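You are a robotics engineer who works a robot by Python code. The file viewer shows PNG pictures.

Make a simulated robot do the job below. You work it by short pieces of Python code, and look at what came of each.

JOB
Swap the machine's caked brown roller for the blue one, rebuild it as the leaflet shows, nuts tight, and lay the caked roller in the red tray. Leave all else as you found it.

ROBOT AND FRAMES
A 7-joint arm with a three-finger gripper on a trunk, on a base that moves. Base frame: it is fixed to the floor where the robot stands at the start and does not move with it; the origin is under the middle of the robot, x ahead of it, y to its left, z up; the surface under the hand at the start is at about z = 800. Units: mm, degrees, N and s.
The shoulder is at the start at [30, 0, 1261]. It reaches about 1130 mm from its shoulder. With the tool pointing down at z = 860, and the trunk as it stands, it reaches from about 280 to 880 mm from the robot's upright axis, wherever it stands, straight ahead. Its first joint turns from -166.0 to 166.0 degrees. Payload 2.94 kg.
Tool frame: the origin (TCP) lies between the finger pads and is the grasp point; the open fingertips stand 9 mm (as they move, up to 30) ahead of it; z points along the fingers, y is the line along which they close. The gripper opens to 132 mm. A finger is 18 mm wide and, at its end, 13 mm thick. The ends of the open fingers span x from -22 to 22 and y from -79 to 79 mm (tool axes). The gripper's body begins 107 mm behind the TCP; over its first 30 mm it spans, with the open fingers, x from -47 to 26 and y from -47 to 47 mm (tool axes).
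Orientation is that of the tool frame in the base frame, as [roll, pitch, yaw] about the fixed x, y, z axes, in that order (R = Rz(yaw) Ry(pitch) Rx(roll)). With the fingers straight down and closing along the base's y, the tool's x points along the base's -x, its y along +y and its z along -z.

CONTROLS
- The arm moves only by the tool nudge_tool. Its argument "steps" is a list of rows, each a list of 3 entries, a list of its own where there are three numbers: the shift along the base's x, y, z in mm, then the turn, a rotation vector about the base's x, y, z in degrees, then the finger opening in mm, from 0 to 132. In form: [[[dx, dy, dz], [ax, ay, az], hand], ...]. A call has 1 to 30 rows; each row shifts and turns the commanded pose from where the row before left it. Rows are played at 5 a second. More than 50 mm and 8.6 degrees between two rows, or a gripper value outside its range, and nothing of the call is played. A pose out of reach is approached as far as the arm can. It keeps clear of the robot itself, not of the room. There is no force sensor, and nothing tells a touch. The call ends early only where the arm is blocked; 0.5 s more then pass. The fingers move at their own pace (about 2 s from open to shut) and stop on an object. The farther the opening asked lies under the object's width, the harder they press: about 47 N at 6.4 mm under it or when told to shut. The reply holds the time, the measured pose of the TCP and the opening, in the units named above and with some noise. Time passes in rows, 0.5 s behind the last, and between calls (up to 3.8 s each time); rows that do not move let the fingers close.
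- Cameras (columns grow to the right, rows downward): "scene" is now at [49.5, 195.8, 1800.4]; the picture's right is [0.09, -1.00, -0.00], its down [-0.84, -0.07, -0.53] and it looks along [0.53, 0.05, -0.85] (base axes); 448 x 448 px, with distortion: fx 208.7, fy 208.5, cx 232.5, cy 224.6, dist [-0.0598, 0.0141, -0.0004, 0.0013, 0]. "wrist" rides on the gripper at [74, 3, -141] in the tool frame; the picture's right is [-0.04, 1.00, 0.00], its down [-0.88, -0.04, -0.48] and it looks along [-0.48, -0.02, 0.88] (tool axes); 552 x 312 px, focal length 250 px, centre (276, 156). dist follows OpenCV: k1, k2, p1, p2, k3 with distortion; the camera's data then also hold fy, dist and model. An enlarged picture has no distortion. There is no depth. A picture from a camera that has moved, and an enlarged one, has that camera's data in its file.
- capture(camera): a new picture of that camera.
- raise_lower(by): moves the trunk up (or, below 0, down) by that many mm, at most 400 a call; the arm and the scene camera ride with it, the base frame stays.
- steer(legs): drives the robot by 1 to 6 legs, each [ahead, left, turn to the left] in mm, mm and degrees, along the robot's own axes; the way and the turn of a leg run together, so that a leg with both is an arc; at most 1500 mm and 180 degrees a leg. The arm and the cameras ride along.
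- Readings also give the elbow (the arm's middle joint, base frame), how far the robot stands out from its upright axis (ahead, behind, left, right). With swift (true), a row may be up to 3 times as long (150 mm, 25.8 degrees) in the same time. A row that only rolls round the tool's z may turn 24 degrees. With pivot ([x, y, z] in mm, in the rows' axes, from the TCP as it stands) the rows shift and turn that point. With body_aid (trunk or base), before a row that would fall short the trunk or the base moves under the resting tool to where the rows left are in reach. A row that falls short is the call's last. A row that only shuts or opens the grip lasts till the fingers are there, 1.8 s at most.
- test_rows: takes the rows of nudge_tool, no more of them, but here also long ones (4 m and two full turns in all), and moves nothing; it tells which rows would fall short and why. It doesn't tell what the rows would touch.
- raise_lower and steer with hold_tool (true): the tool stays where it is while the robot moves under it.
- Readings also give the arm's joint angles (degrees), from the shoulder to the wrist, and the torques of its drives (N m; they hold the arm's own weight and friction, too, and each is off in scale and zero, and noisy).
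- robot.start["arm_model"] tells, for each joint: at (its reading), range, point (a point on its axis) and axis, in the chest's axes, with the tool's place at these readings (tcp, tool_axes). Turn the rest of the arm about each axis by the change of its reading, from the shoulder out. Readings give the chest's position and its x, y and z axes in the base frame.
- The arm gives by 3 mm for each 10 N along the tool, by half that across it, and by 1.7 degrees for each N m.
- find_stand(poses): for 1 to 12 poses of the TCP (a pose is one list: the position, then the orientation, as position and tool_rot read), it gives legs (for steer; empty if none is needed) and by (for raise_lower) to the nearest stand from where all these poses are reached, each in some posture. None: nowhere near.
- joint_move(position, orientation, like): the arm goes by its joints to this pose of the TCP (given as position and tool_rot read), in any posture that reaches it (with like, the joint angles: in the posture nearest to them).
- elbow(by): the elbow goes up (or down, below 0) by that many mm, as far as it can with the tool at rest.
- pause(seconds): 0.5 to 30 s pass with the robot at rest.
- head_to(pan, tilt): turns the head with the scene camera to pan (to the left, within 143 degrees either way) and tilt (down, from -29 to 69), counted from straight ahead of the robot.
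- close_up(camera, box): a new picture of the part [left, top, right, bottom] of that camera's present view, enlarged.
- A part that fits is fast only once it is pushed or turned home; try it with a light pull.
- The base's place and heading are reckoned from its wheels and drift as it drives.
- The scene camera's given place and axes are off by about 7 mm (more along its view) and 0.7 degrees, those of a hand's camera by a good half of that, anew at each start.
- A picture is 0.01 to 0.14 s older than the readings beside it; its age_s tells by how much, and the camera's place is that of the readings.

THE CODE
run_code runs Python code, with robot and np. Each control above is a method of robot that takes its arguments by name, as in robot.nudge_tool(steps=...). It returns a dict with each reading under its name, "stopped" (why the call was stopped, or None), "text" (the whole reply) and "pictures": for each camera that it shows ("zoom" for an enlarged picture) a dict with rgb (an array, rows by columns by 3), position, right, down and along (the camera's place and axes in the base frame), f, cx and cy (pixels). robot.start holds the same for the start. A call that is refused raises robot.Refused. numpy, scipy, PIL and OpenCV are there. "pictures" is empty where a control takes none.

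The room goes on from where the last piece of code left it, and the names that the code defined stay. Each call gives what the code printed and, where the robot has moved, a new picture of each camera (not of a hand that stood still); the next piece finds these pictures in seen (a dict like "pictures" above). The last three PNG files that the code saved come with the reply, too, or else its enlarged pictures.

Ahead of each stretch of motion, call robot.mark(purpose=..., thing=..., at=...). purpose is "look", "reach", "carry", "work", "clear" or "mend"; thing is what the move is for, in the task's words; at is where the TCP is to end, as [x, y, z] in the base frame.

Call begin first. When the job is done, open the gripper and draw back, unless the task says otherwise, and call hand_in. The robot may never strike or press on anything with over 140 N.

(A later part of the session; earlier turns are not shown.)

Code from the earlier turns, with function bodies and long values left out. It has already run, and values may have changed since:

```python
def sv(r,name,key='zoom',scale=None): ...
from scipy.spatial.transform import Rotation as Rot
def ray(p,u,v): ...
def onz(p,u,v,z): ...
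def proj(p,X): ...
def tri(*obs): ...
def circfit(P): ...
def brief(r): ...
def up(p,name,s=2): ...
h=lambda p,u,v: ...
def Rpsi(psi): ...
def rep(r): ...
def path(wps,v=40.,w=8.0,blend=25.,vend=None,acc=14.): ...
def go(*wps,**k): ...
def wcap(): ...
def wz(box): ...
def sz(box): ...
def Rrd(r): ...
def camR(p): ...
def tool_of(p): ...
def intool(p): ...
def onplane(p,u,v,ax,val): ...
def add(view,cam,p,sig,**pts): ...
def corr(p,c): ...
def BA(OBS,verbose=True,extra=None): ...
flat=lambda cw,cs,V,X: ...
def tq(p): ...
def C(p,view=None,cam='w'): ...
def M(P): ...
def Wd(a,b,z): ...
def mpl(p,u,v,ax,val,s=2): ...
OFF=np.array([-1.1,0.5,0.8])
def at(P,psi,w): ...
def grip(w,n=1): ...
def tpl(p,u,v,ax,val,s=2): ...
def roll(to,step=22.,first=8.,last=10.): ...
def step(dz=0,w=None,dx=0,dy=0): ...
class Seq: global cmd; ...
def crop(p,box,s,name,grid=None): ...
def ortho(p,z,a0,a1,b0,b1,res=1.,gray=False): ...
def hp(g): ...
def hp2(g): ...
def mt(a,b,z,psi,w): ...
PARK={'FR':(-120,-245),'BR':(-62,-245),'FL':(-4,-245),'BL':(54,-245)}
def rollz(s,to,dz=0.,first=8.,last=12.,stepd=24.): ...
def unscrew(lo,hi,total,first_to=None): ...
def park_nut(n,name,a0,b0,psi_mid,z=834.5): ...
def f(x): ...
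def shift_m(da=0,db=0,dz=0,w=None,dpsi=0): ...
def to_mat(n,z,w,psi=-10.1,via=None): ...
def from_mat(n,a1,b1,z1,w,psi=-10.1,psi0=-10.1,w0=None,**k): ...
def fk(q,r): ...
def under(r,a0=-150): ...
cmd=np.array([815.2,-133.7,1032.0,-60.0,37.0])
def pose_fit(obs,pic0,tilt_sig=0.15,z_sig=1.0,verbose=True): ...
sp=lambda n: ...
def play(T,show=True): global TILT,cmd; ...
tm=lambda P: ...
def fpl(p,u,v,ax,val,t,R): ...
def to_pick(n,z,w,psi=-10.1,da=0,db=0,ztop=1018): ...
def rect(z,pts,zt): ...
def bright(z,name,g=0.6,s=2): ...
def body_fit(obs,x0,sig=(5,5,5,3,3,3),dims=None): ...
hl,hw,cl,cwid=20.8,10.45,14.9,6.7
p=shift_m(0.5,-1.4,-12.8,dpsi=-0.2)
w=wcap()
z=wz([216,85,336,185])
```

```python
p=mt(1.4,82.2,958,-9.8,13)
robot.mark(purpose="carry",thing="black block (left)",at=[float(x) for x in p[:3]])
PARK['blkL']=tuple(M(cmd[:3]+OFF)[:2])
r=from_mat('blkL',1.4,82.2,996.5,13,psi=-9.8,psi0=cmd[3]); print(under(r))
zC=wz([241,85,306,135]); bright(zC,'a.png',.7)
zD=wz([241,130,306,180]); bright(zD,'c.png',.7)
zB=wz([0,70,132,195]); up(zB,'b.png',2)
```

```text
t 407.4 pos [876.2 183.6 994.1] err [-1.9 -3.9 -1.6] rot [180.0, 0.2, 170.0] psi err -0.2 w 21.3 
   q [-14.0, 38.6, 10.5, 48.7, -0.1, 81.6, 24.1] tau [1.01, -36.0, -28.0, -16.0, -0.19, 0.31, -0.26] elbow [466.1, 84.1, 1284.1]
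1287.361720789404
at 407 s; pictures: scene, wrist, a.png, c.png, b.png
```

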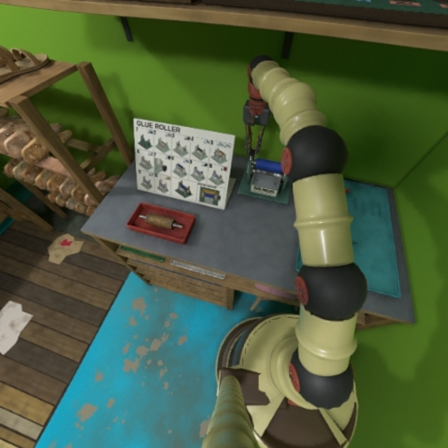

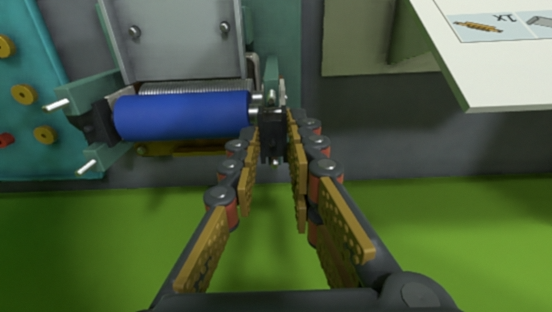

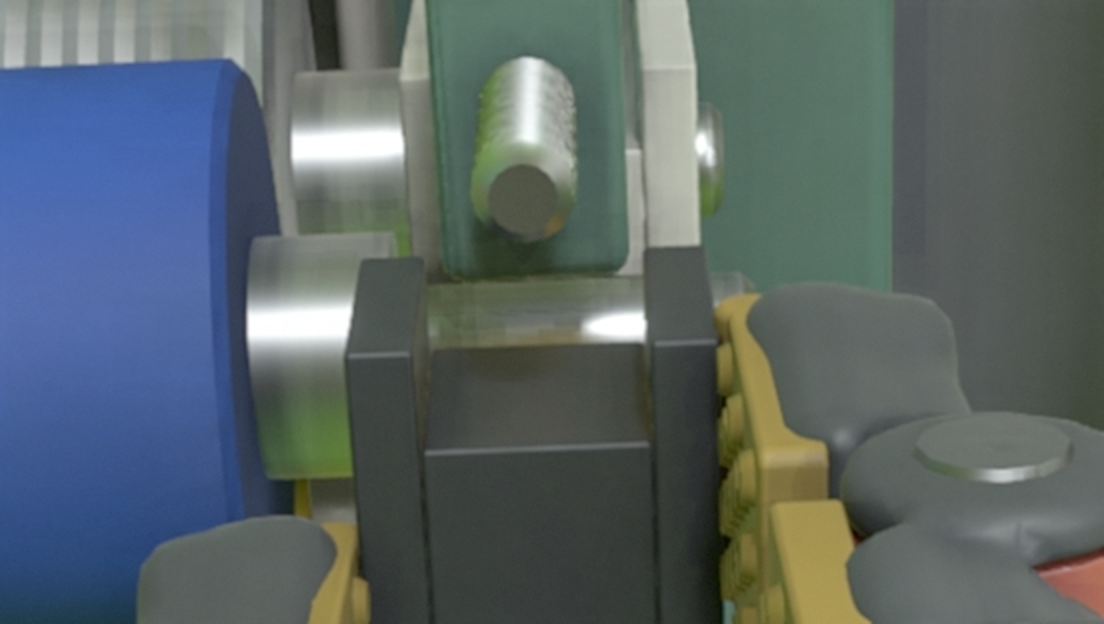

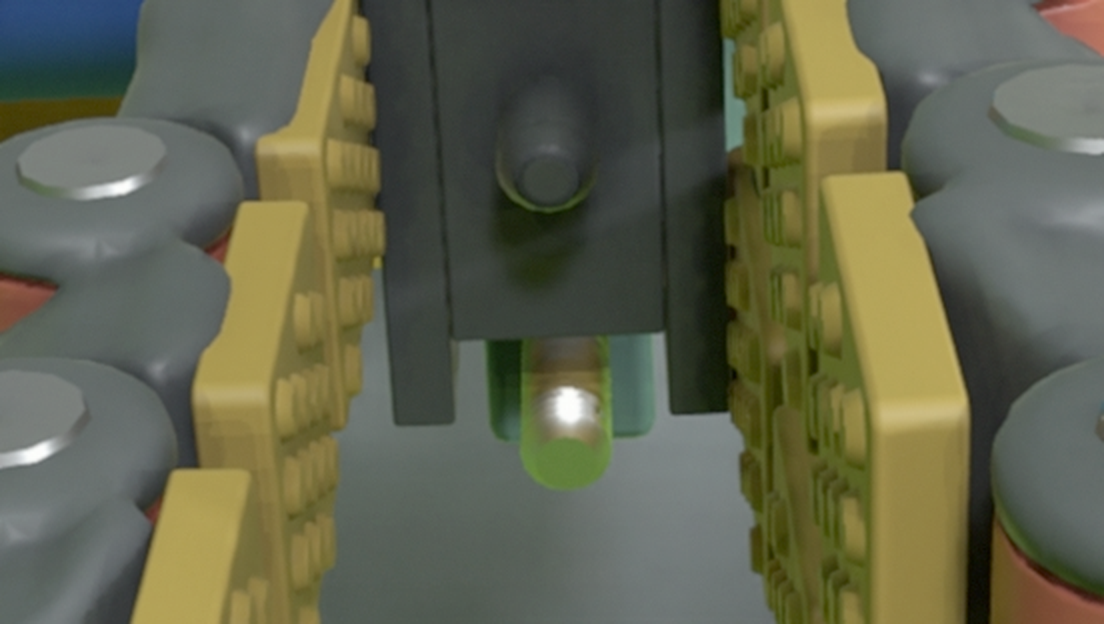

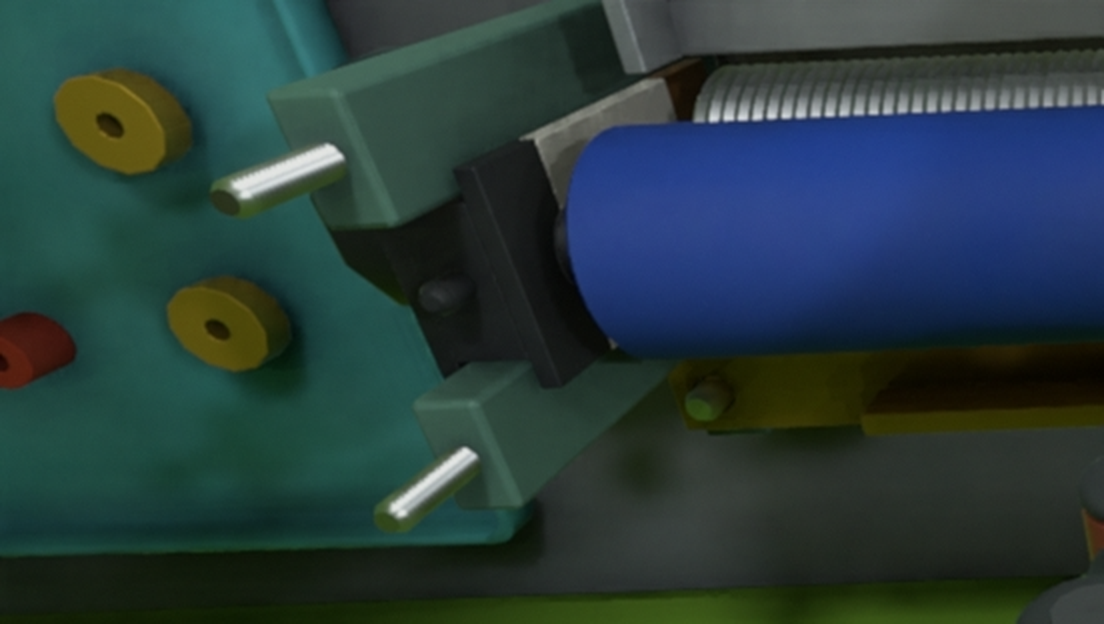

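```python
t,R=pose_fit([(zC,523,200,sp('FL')),(zD,566,462,sp('BL')),(zB,226,203,sp('FR')),(zB,388,521,sp('BR'))],zC)
ob=[(zC,348,356,(hl,-hw,0)),(zC,717,341,(hl,hw,0)),(zD,394,425,(-hl,-hw,0)),(zD,731,412,(-hl,hw,0)),
    (zC,425,452,(cl,-cwid,0)),(zC,650,443,(cl,cwid,0)),(zD,453,340,(-cl,-cwid,0)),(zD,666,331,(-cl,cwid,0)),
    (zC,361,260,(hl,-hw,18)),(zC,703,247,(hl,hw,18)),(zC,432,350,(cl,-cwid,18)),(zC,642,343,(cl,cwid,18))]
tb,Rb=body_fit(ob,[0,0,27.7,0,0,0])
print('top',t+R@tb,'bottom',t+R@(tb+Rb@[0,0,18]),Rot.from_matrix(R@Rb).as_euler('xyz',degrees=True))
print(fpl(zB,430,297,2,936.5,t,R))
```

```text
tool [  1.11  80.96 994.63] corr [ 0.77  0.41  0.96 -0.04 -0.02 -0.02] res [ 0.1 -0.2 -0.1  0.2 -0.1 -0.4  0.2  0.6] rot [-179.94    0.23 -179.85]
body [-0.4  -0.34 27.75  0.51 -0.26  0.34] res [ 0.6  0.2 -0.4  0.1  1.9  0.  -1.6 -0.1 -1.7 -0.2  1.6 -0.5 -0.7  0.5  0.1  0.7  1.5  0.4 -1.  -0.  -0.9 -0.1  0.6 -1. ]
top [  1.63  80.58 966.88] bottom [  1.78  80.4  948.88] [-179.43    0.49  179.81]
[ -0.73 -80.75 936.5 ]
at 407 s; pictures: none, as the robot has not moved
```

```python
r=play([shift_m(-1.0,0.05,-0.6,dpsi=.1),shift_m(-1.6,0.1,-1.6,dpsi=.15),shift_m(-1.6,0.1,-3,dpsi=.15),shift_m(-1.6,0.1,-5,dpsi=.15),shift_m(-1.6,0.1,-7,dpsi=.15),shift_m(-1.6,0.1,-8.5,dpsi=.15)])
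zC=wz([241,85,306,135]); bright(zC,'a.png',.7)
zD=wz([241,130,306,180]); bright(zD,'c.png',.7)
zB=wz([0,70,132,195]); up(zB,'b.png',2)
```

```text
t 408.8 pos [876.  186.6 985.5] err [-0.5 -1.3 -1.7] rot [180.0, 0.2, 170.0] psi err -0.3 w 21.3 
   q [-14.1, 38.2, 11.1, 49.6, -0.1, 80.5, 24.2] tau [0.91, -35.75, -27.48, -15.87, -0.18, 0.15, -0.21] elbow [466.3, 84.0, 1285.9]
at 409 s; pictures: scene, wrist, a.png, c.png, b.png
```

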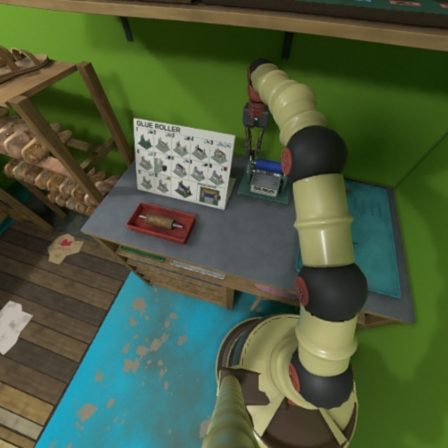

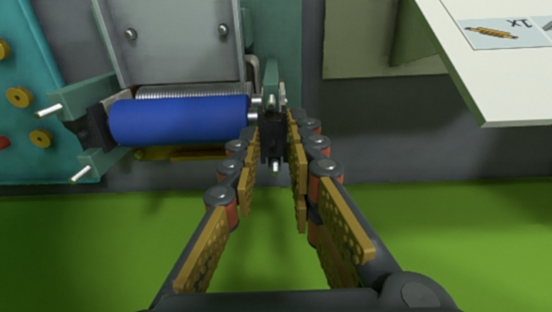

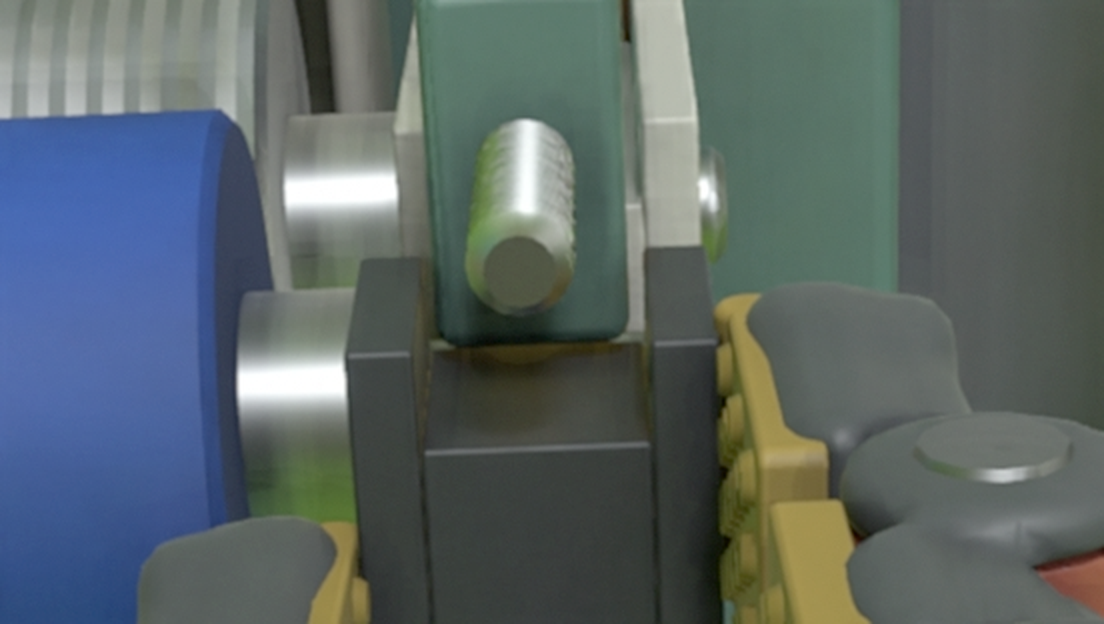

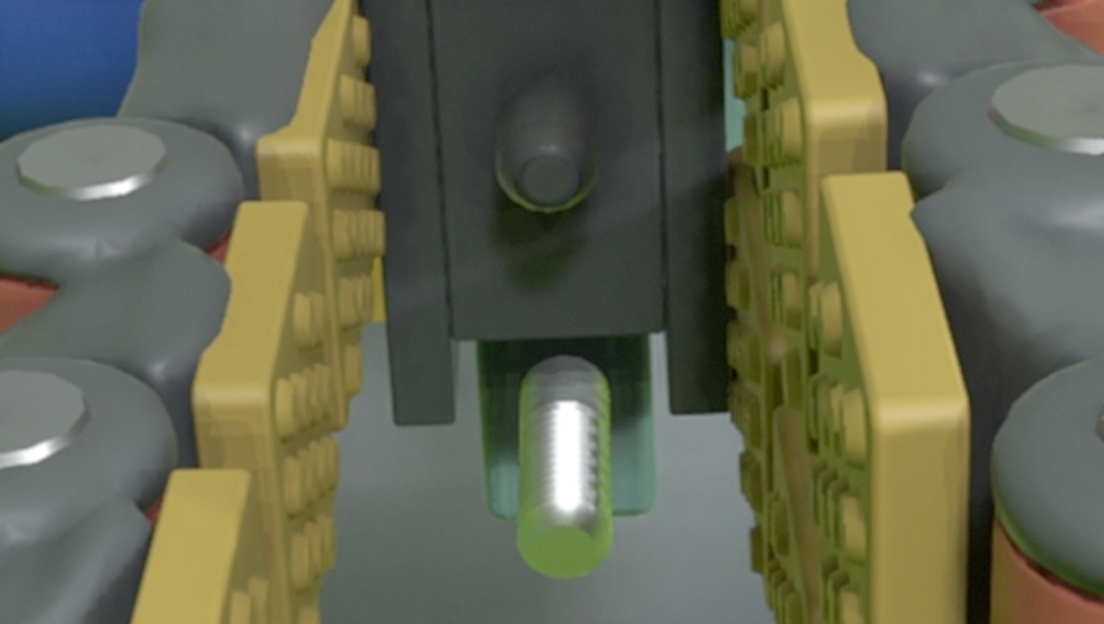

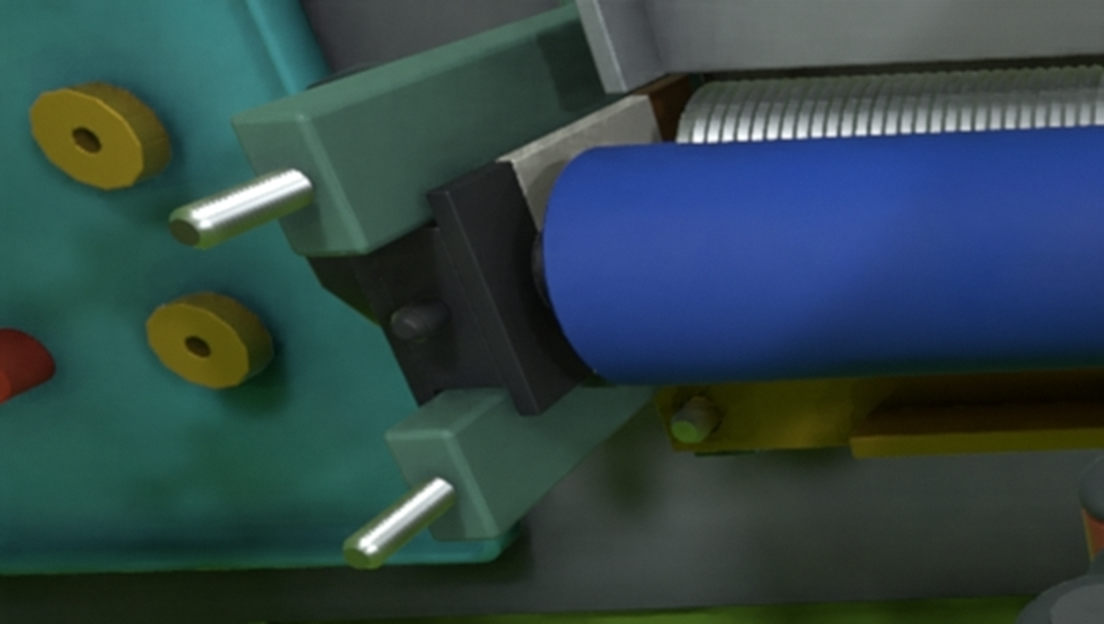

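```python
t,R=pose_fit([(zC,519,272,sp('FL')),(zD,564,552,sp('BL')),(zB,184,233,sp('FR')),(zB,358,558,sp('BR'))],zC)
c=t+R@tb; print('top',c,'bottom',t+R@(tb+Rb@[0,0,18]))
da=float(np.clip(-c[0],-.5,.5));db=float(np.clip(81.3-c[1],-.9,.9))
r=Seq().go(shift_m(da,db,968-t[2]),v=5,acc=3,vend=3).go(shift_m(da,db,959.8-t[2]),v=3,acc=3,vend=1.5).play()
zC=wz([241,90,306,140]); bright(zC,'a.png',.7)
zD=wz([241,150,306,200]); bright(zD,'c.png',.7)
s=sz([240,145,264,185]); up(s,'b.png',2)
```

```text
tool [ -0.51  81.16 986.69] corr [ 0.86  1.73  0.28 -0.08 -0.   -0.09] res [ 0.2  0.2 -0.  -0.3  0.2 -0.  -0.5  0.3] rot [-179.94    0.16 -179.87]
top [ -0.02  80.78 958.94] bottom [  0.11  80.6  940.94]
t 410.9 pos [875.7 185.8 962.2] err [-0.9 -2.6  1.9] rot [-179.9, 0.3, 170.1] psi err -0.2 w 21.3 
   q [-14.1, 38.0, 12.7, 51.2, -0.1, 77.5, 24.2] tau [1.45, -34.01, -25.45, -14.18, -0.47, 0.38, -0.25] elbow [463.2, 79.7, 1276.1]
at 411 s; pictures: scene, wrist, a.png, c.png, b.png
```

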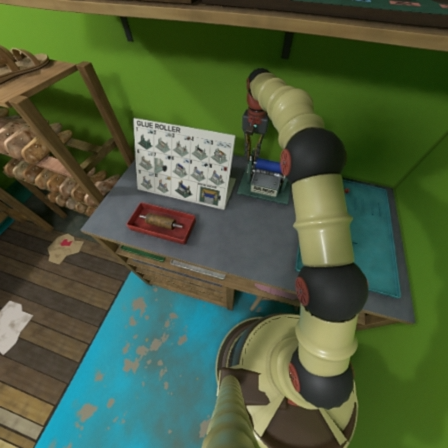

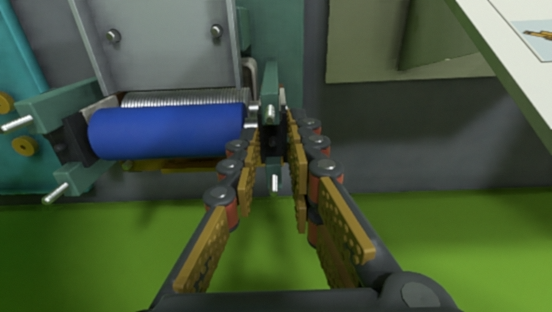

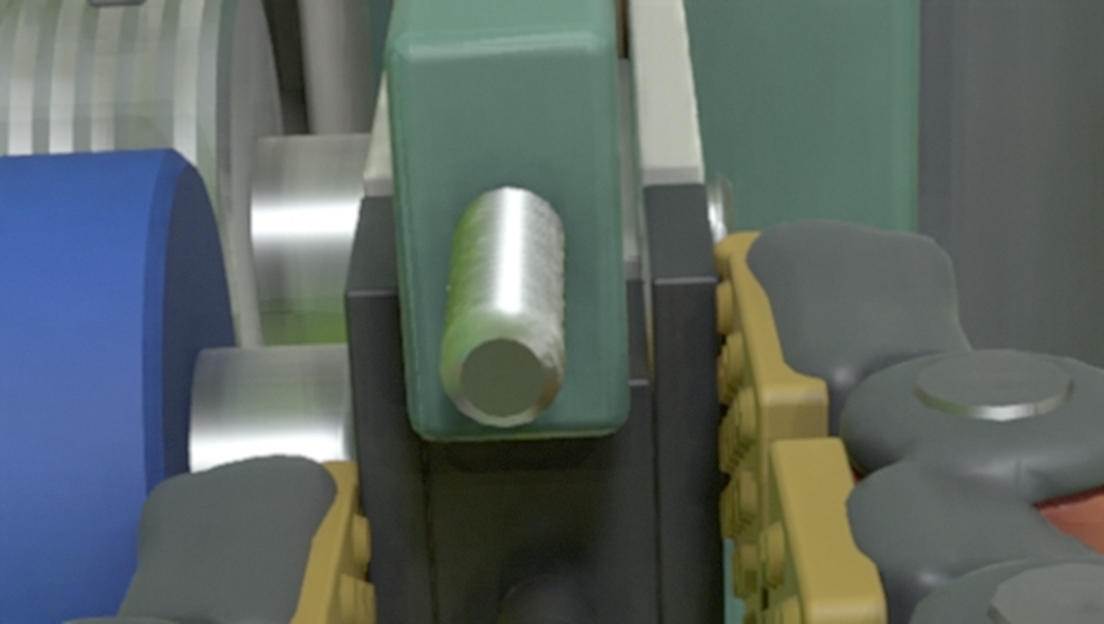

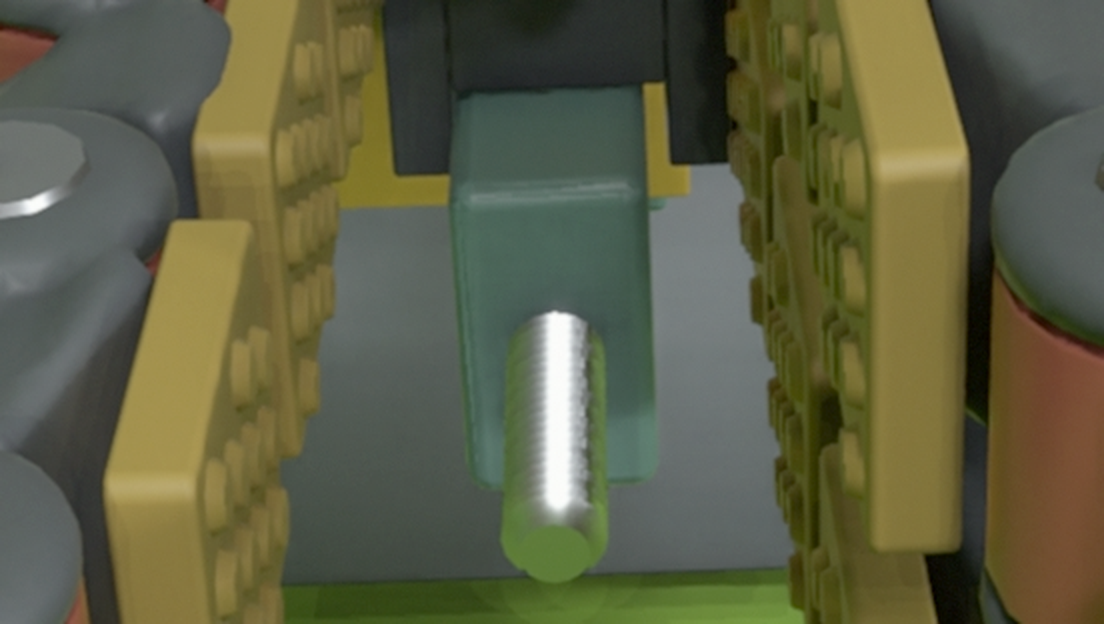

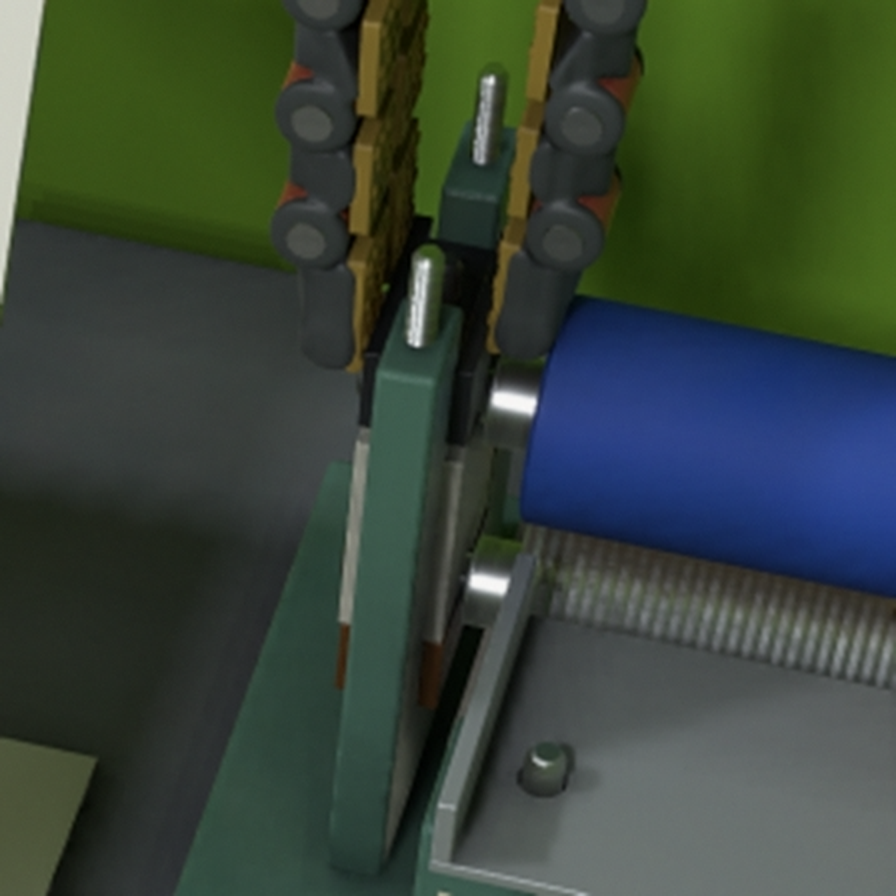

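```python
p=shift_m(0,2.4,30,w=26)
robot.mark(purpose="clear",thing="black block (left)",at=[float(x) for x in p[:3]])
T=[shift_m(0,0,0.8,w=26),shift_m(0,0.3,1.6,w=26),shift_m(0,2.4,1.8,w=26),shift_m(0,2.4,2.2,w=26),shift_m(0,2.4,3.5,w=26),shift_m(0,2.4,7,w=26),shift_m(0,2.4,12,w=26),shift_m(0,2.4,19,w=26),shift_m(0,2.4,26,w=26),p]
r=play(T)
zC=wz([216,75,316,185]); bright(zC,'a.png',.7)
s=sz([240,145,264,185]); up(s,'b.png',2)
zB=wz([0,70,132,195]); up(zB,'c.png',2)
```

```text
t 413.6 pos [875.8 188.8 988.5] err [-1.3 -1.9 -1.8] rot [-179.9, 0.3, 170.1] psi err -0.2 w 26.1 
   q [-14.3, 38.6, 10.8, 49.1, -0.2, 81.0, 24.4] tau [0.87, -37.08, -27.76, -15.92, -0.2, 0.18, -0.22] elbow [466.3, 82.3, 1281.6]
at 414 s; pictures: scene, wrist, a.png, b.png, c.png
```

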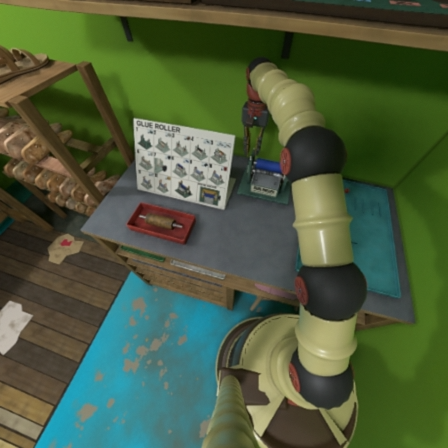

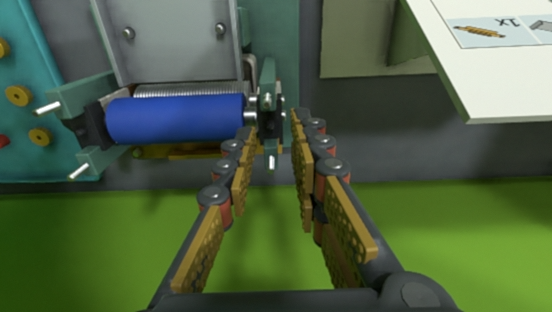

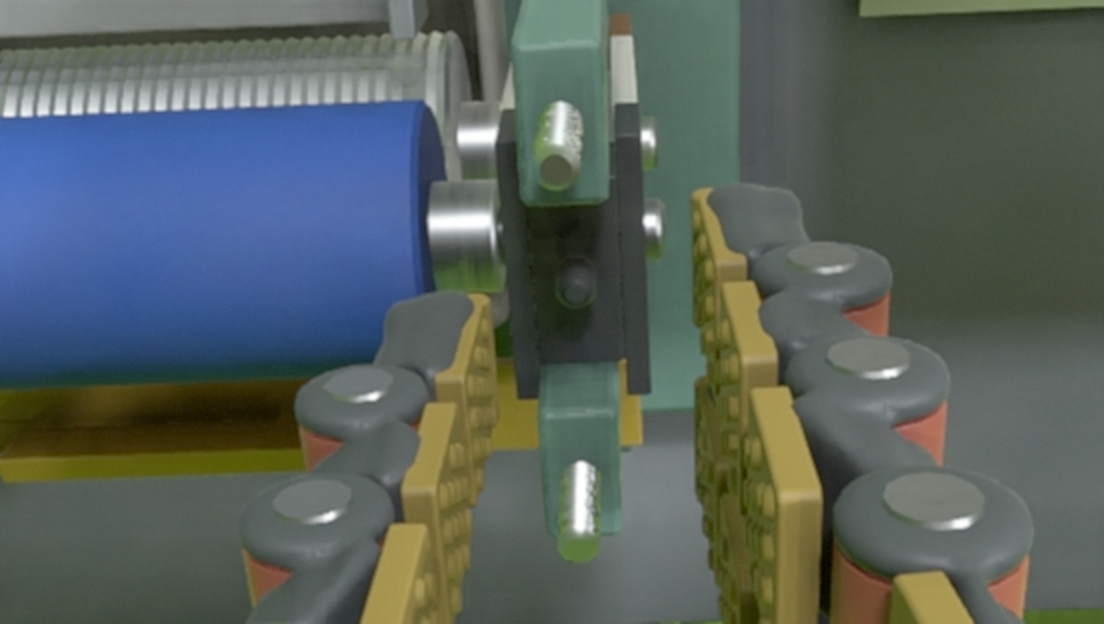

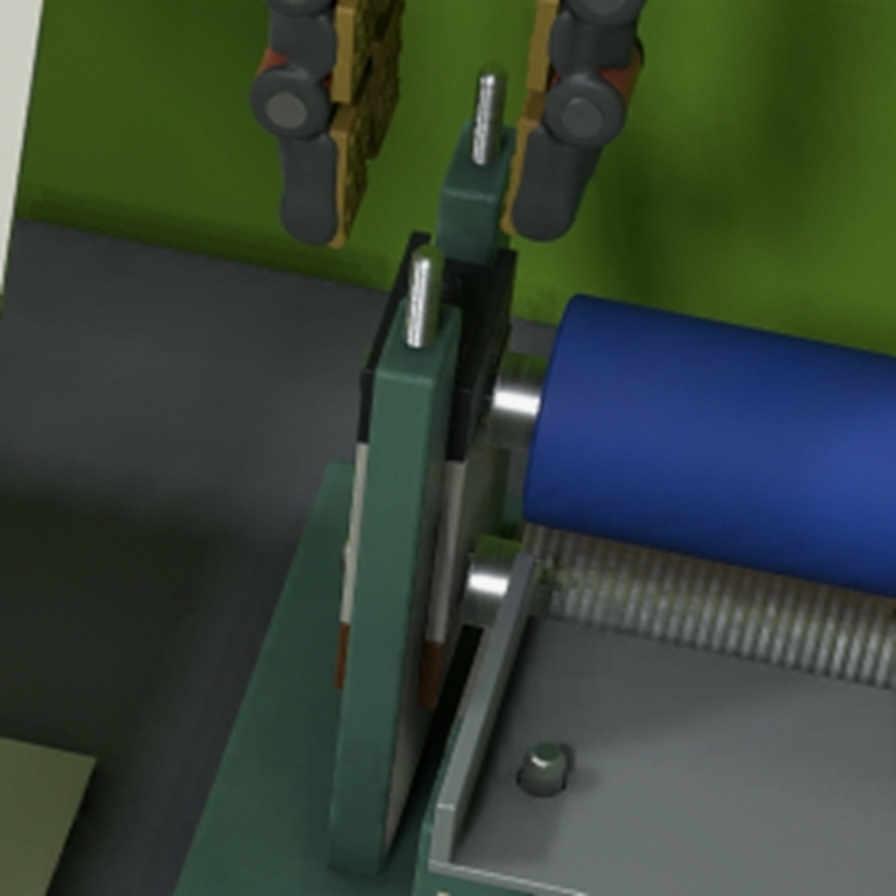

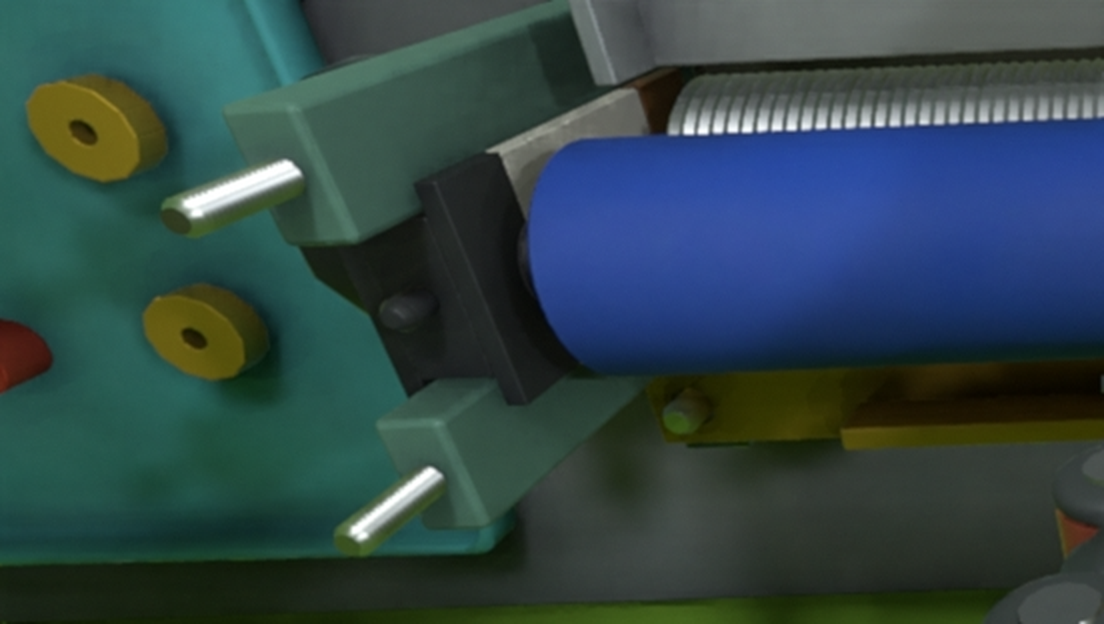

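```python
t,R=pose_fit([(zC,557,172,sp('FL')),(zC,578,548,sp('BL')),(zB,176,221,sp('FR')),(zB,349,544,sp('BR'))],zC)
tb2,Rb2=body_fit([(zC,498,143,(hl,-hw,0)),(zC,641,137,(hl,hw,0)),(zC,650,392,(-hl,hw,0)),(zC,518,398,(-hl,-hw,0)),(zC,637,103,(hl,hw,18))],[0,-3,58,0,0,0],sig=(5,5,5,.5,.5,3))
print('top',t+R@tb2,'peg',fpl(zC,576,289,2,936.5,t,R))
p=mt(61,-310,842,-10.1,30)
robot.mark(purpose="reach",thing="red buffer (right)",at=[float(x) for x in p[:3]])
r=to_pick('bufR',857,30,da=-0.5,db=2,ztop=1012)
w=wcap(); z=wz([216,85,336,185]); bright(z,'a.png',.8); print(M(tool_of(w)[0]))
```

```text
tool [ -0.06  84.11 989.3 ] corr [ 0.2   1.52  0.66  0.03 -0.05 -0.01] res [-0.3 -0.7  0.3  1.   0.2 -0.2 -0.1  0.1] rot [-179.89    0.38 -179.72]
body [-0.24 -2.96 61.21  0.09  0.12  0.  ] res [-0.2 -0.1 -0.1 -0.4 -0.3  0.3  0.4  0.1  0.3  0.3]
top [  0.59  81.03 928.11] peg [ -0.28  81.05 936.5 ]
t 417.9 pos [ 867.8 -211.4  856. ] err [-0.7 -2.2 -0.2] rot [179.7, 0.0, 169.7] psi err -0.2 w 29.5 
   q [16.4, 39.5, 17.9, 55.5, 0.4, 66.7, -6.1] tau [0.88, -36.99, -27.96, -15.47, -0.24, 0.18, -0.22] elbow [478.6, -100.1, 1250.3]
under 1215.1151580128385
[  61.82 -310.94  855.49]
at 418 s; pictures: scene, wrist, a.png
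```

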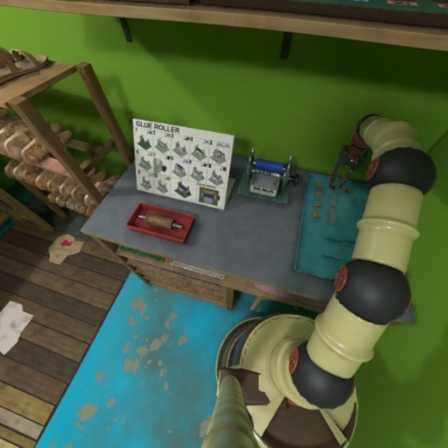

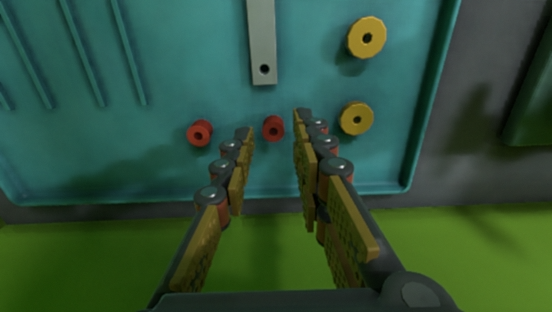

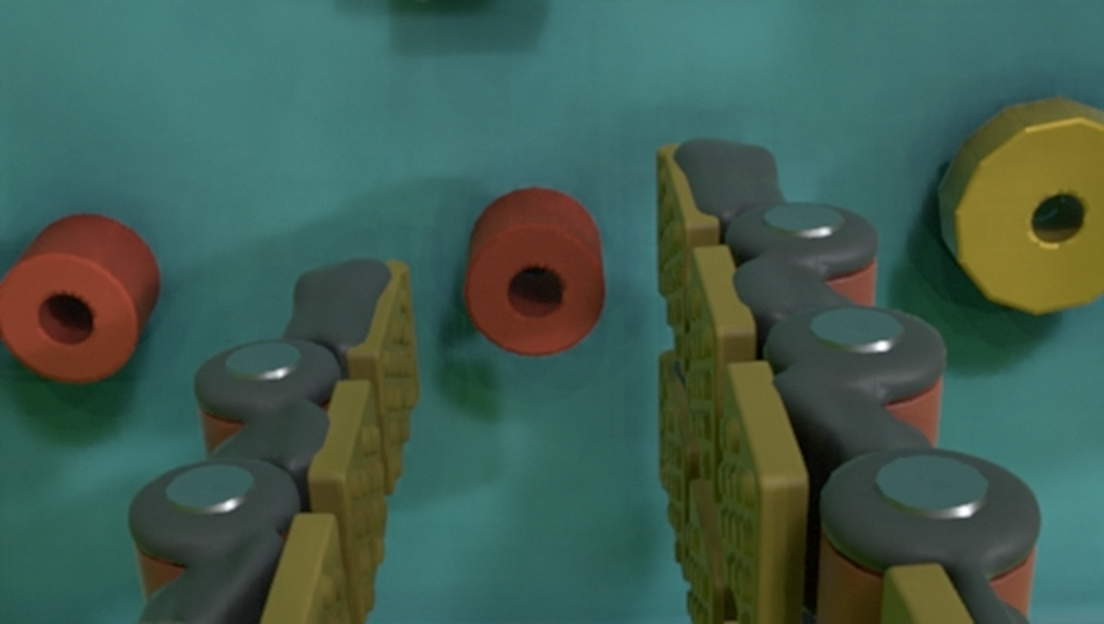

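```python
c=tpl(z,536,291,2,40.3); print(c, 'dia',np.linalg.norm(tpl(z,465,292,2,40.3)-tpl(z,605,290,2,40.3)), 'held ref',tpl(z,541,349,2,22.3),'bufL',tpl(z,66,318,2,40.3))
p=shift_m(-c[0],c[1]-0.4,-15.7)
r=Seq().go(p,v=6,acc=4,vend=2).grip(9).play()
w=wcap(); z=wz([216,85,336,185]); bright(z,'a.png',.8); print(M(tool_of(w)[0]))
```

```text
[ 0.68 -0.21 40.3 ] dia 17.761253342843386 held ref [ 1.05  0.44 22.3 ] bufL [ -0.27 -60.36  40.3 ]
t 420.0 pos [ 866.5 -212.4  840.2] err [-1.2 -2.8 -0.3] rot [179.7, -0.1, 169.7] psi err -0.2 w 16.5 
   q [16.6, 40.0, 18.5, 55.8, 0.4, 65.3, -6.3] tau [1.02, -36.82, -27.88, -15.39, -0.17, 0.24, -0.24] elbow [480.8, -99.8, 1243.2]
[  59.86 -312.73  839.16]
at 420 s; pictures: scene, wrist, a.png
```

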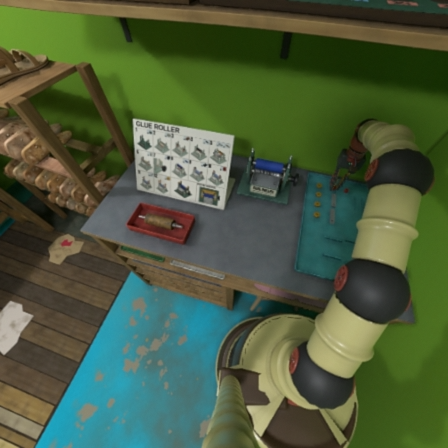

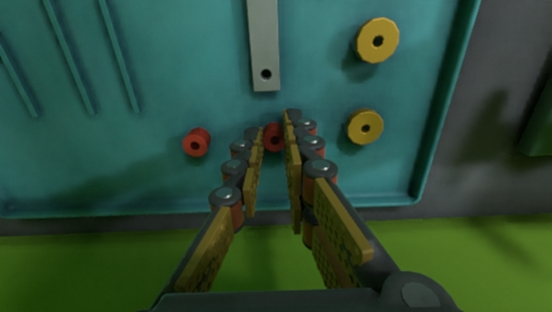

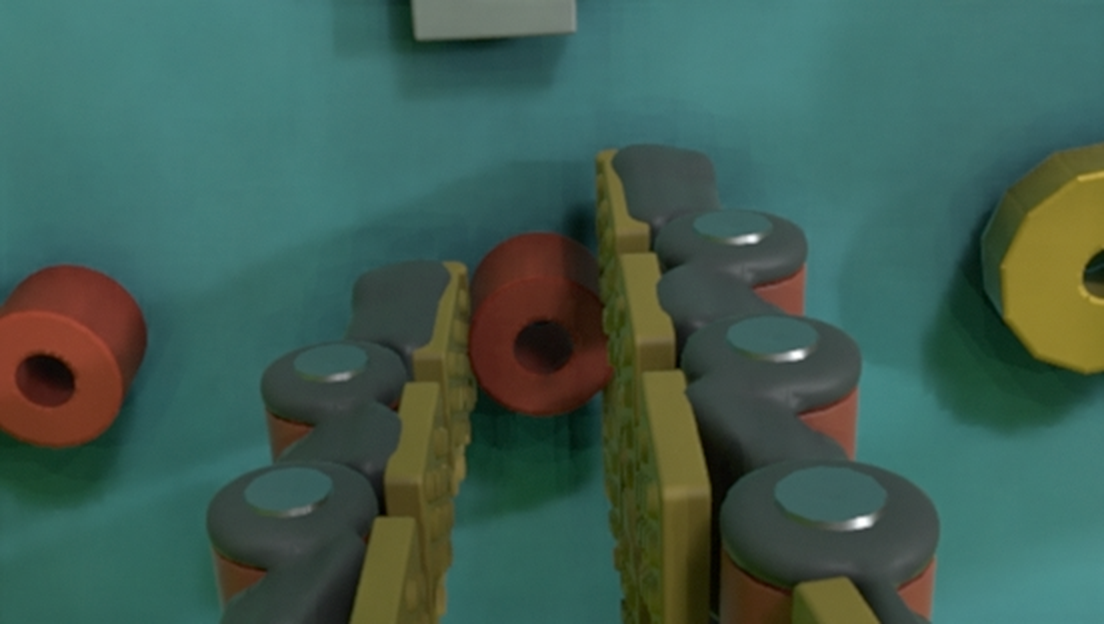

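```python
hb=tpl(z,544,347,2,24.5); print(hb)
p=mt(1.8,-80.1,970,-10.1,9)
robot.mark(purpose="carry",thing="red buffer (right)",at=[float(x) for x in p[:3]])
PARK['bufR']=tuple(M(cmd[:3]+OFF)[:2])
r=from_mat('bufR',1.8,-80.1,982,9); print(under(r))
zC=wz([241,90,306,150]); bright(zC,'a.png',.7)
zD=wz([241,135,306,185]); bright(zD,'c.png',.7)
zB=wz([420,60,552,185]); up(zB,'b.png',2)
```

```text
[ 0.25  0.76 24.5 ]
t 424.0 pos [848.4  26.3 979.4] err [-1.6 -1.3 -1.8] rot [179.7, 0.0, 169.7] psi err -0.2 w 16.5 
   q [-1.8, 28.3, 15.8, 61.1, 0.3, 74.3, 12.2] tau [0.76, -32.25, -27.19, -16.24, -0.28, 0.3, -0.22] elbow [432.7, 8.1, 1323.6]
1293.2768827525808
at 424 s; pictures: scene, wrist, a.png, c.png, b.png
```

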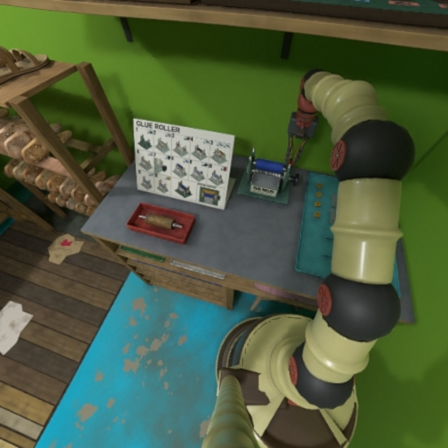

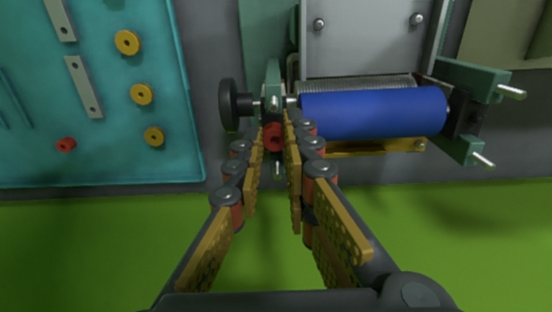

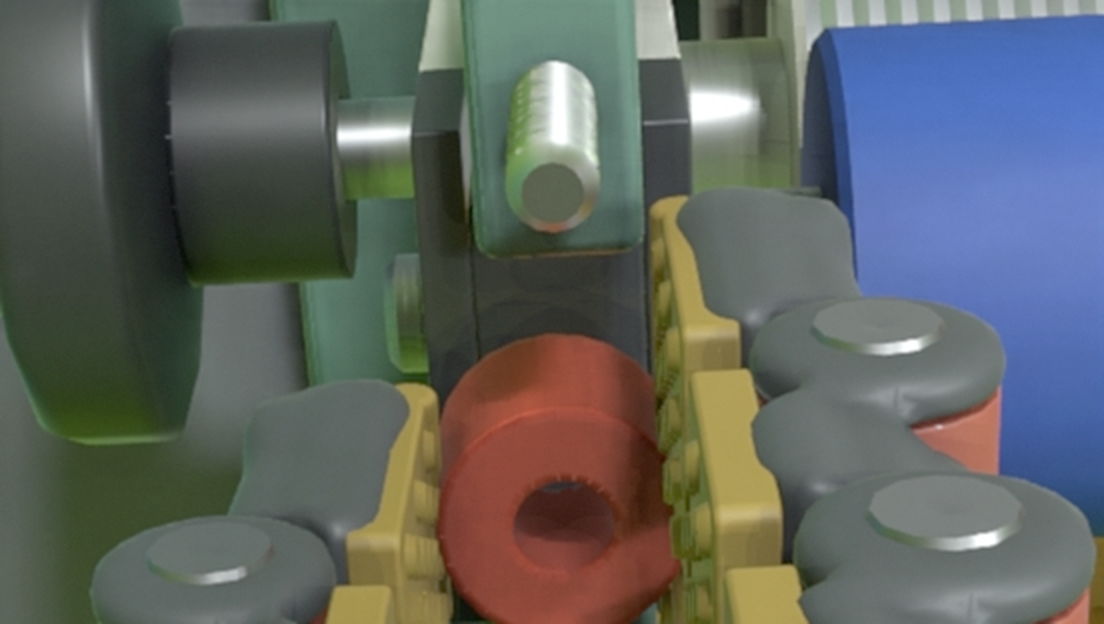

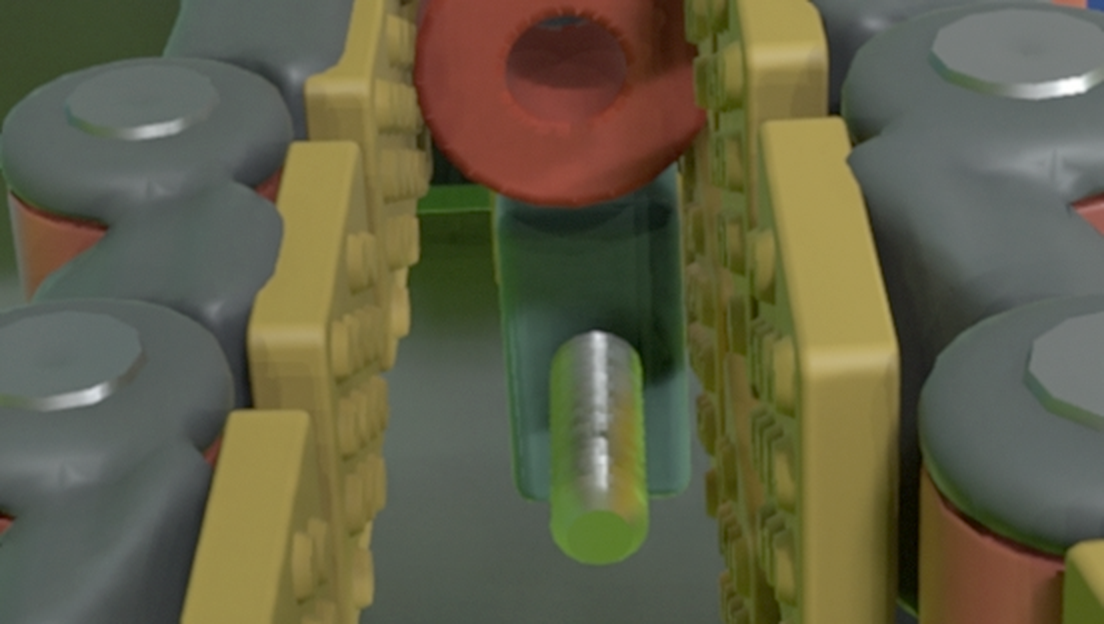

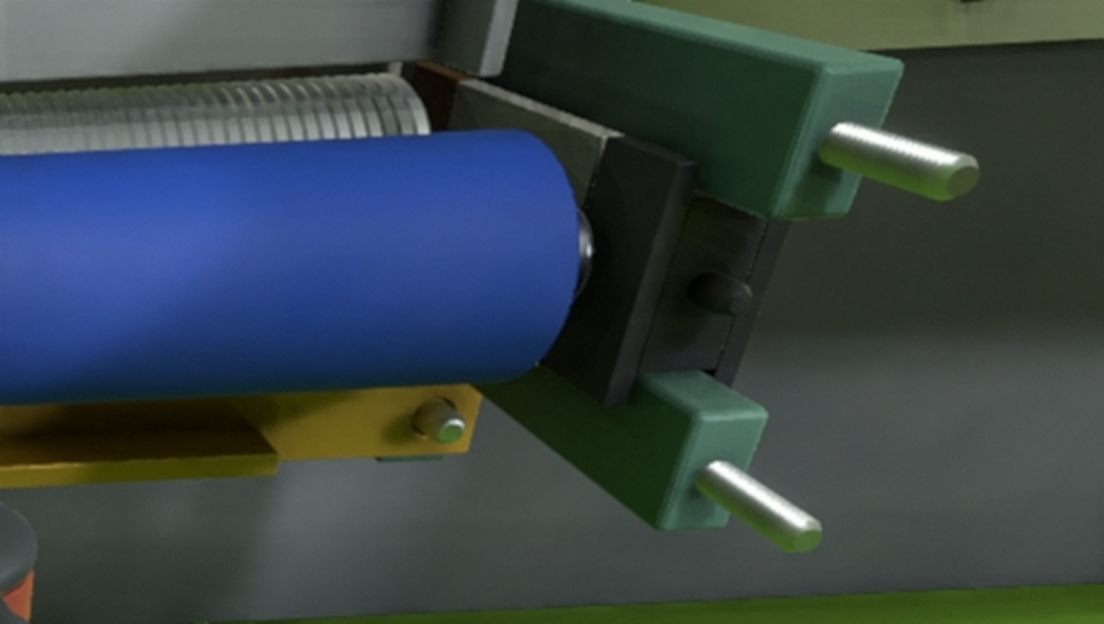

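```python
t,R=pose_fit([(zC,552,194,sp('FR')),(zD,600,536,sp('BR')),(zB,962,180,sp('FL')),(zB,805,540,sp('BL'))],zC)
for zt in (24,24.5,25):
    a_=tpl(zC,563,408,2,zt);b_=tpl(zD,568,205,2,zt);c_=tpl(zC,564,527,2,zt);l_=tpl(zC,441,527,2,zt)
    print(zt,'dia',np.linalg.norm(a_-b_).round(2),'c',((a_+b_)/2).round(2),c_.round(2),'left r',np.linalg.norm(l_-c_).round(2),'bottom front',tpl(zC,560,334,2,zt+14.8).round(2))
hb=tpl(zC,564,527,2,24.5)
print('hole top',t+R@hb,'bottom',t+R@(hb+[0,0,14.8]))
print('block corners',fpl(zC,413,135,2,929.2,t,R),fpl(zC,690,122,2,929.2,t,R),'pegL',fpl(zB,739,300,2,936.5,t,R))
```

```text
tool [  0.27 -81.93 980.25] corr [ 0.48  0.21  0.08  0.03 -0.03 -0.04] res [-0.1 -0.  -0.  -0.1 -0.4  0.3  0.6 -0.1] rot [179.84   0.02 179.7 ]
24 dia 18.01 c [ 0.48  0.76 24.  ] [ 0.42  0.74 24.  ] left r 8.69 bottom front [ 9.2   0.88 38.8 ]
24.5 dia 18.06 c [ 0.24  0.75 24.5 ] [ 0.18  0.73 24.5 ] left r 8.71 bottom front [ 9.    0.87 39.3 ]
25 dia 18.11 c [ 0.01  0.74 25.  ] [-0.05  0.72 25.  ] left r 8.74 bottom front [ 8.81  0.86 39.8 ]
hole top [  0.1  -81.13 955.75] bottom [  0.11 -81.09 940.95]
block corners [-20.81 -91.43 929.2 ] [-20.73 -70.37 929.2 ] pegL [ -0.2   81.27 936.5 ]
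at 424 s; pictures: none, as the robot has not moved
```

```python
r=go(shift_m(0,0.15,-11.8),v=3,acc=2,vend=1.5)
zC=wz([241,90,306,150]); bright(zC,'a.png',.7)
zD=wz([241,140,306,190]); bright(zD,'c.png',.7)
s=sz([278,150,302,190]); up(s,'b.png',2)
```

```text
t 425.3 pos [850.3  25.2 969.9] err [ 0.3 -2.6  0.5] rot [179.8, 0.0, 169.8] psi err -0.1 w 16.5 
   q [-1.8, 28.4, 16.4, 61.7, 0.3, 73.1, 12.2] tau [1.69, -32.73, -26.65, -15.44, -0.35, 0.33, -0.29] elbow [430.5, 7.4, 1320.3]
at 425 s; pictures: scene, wrist, a.png, c.png, b.png
```

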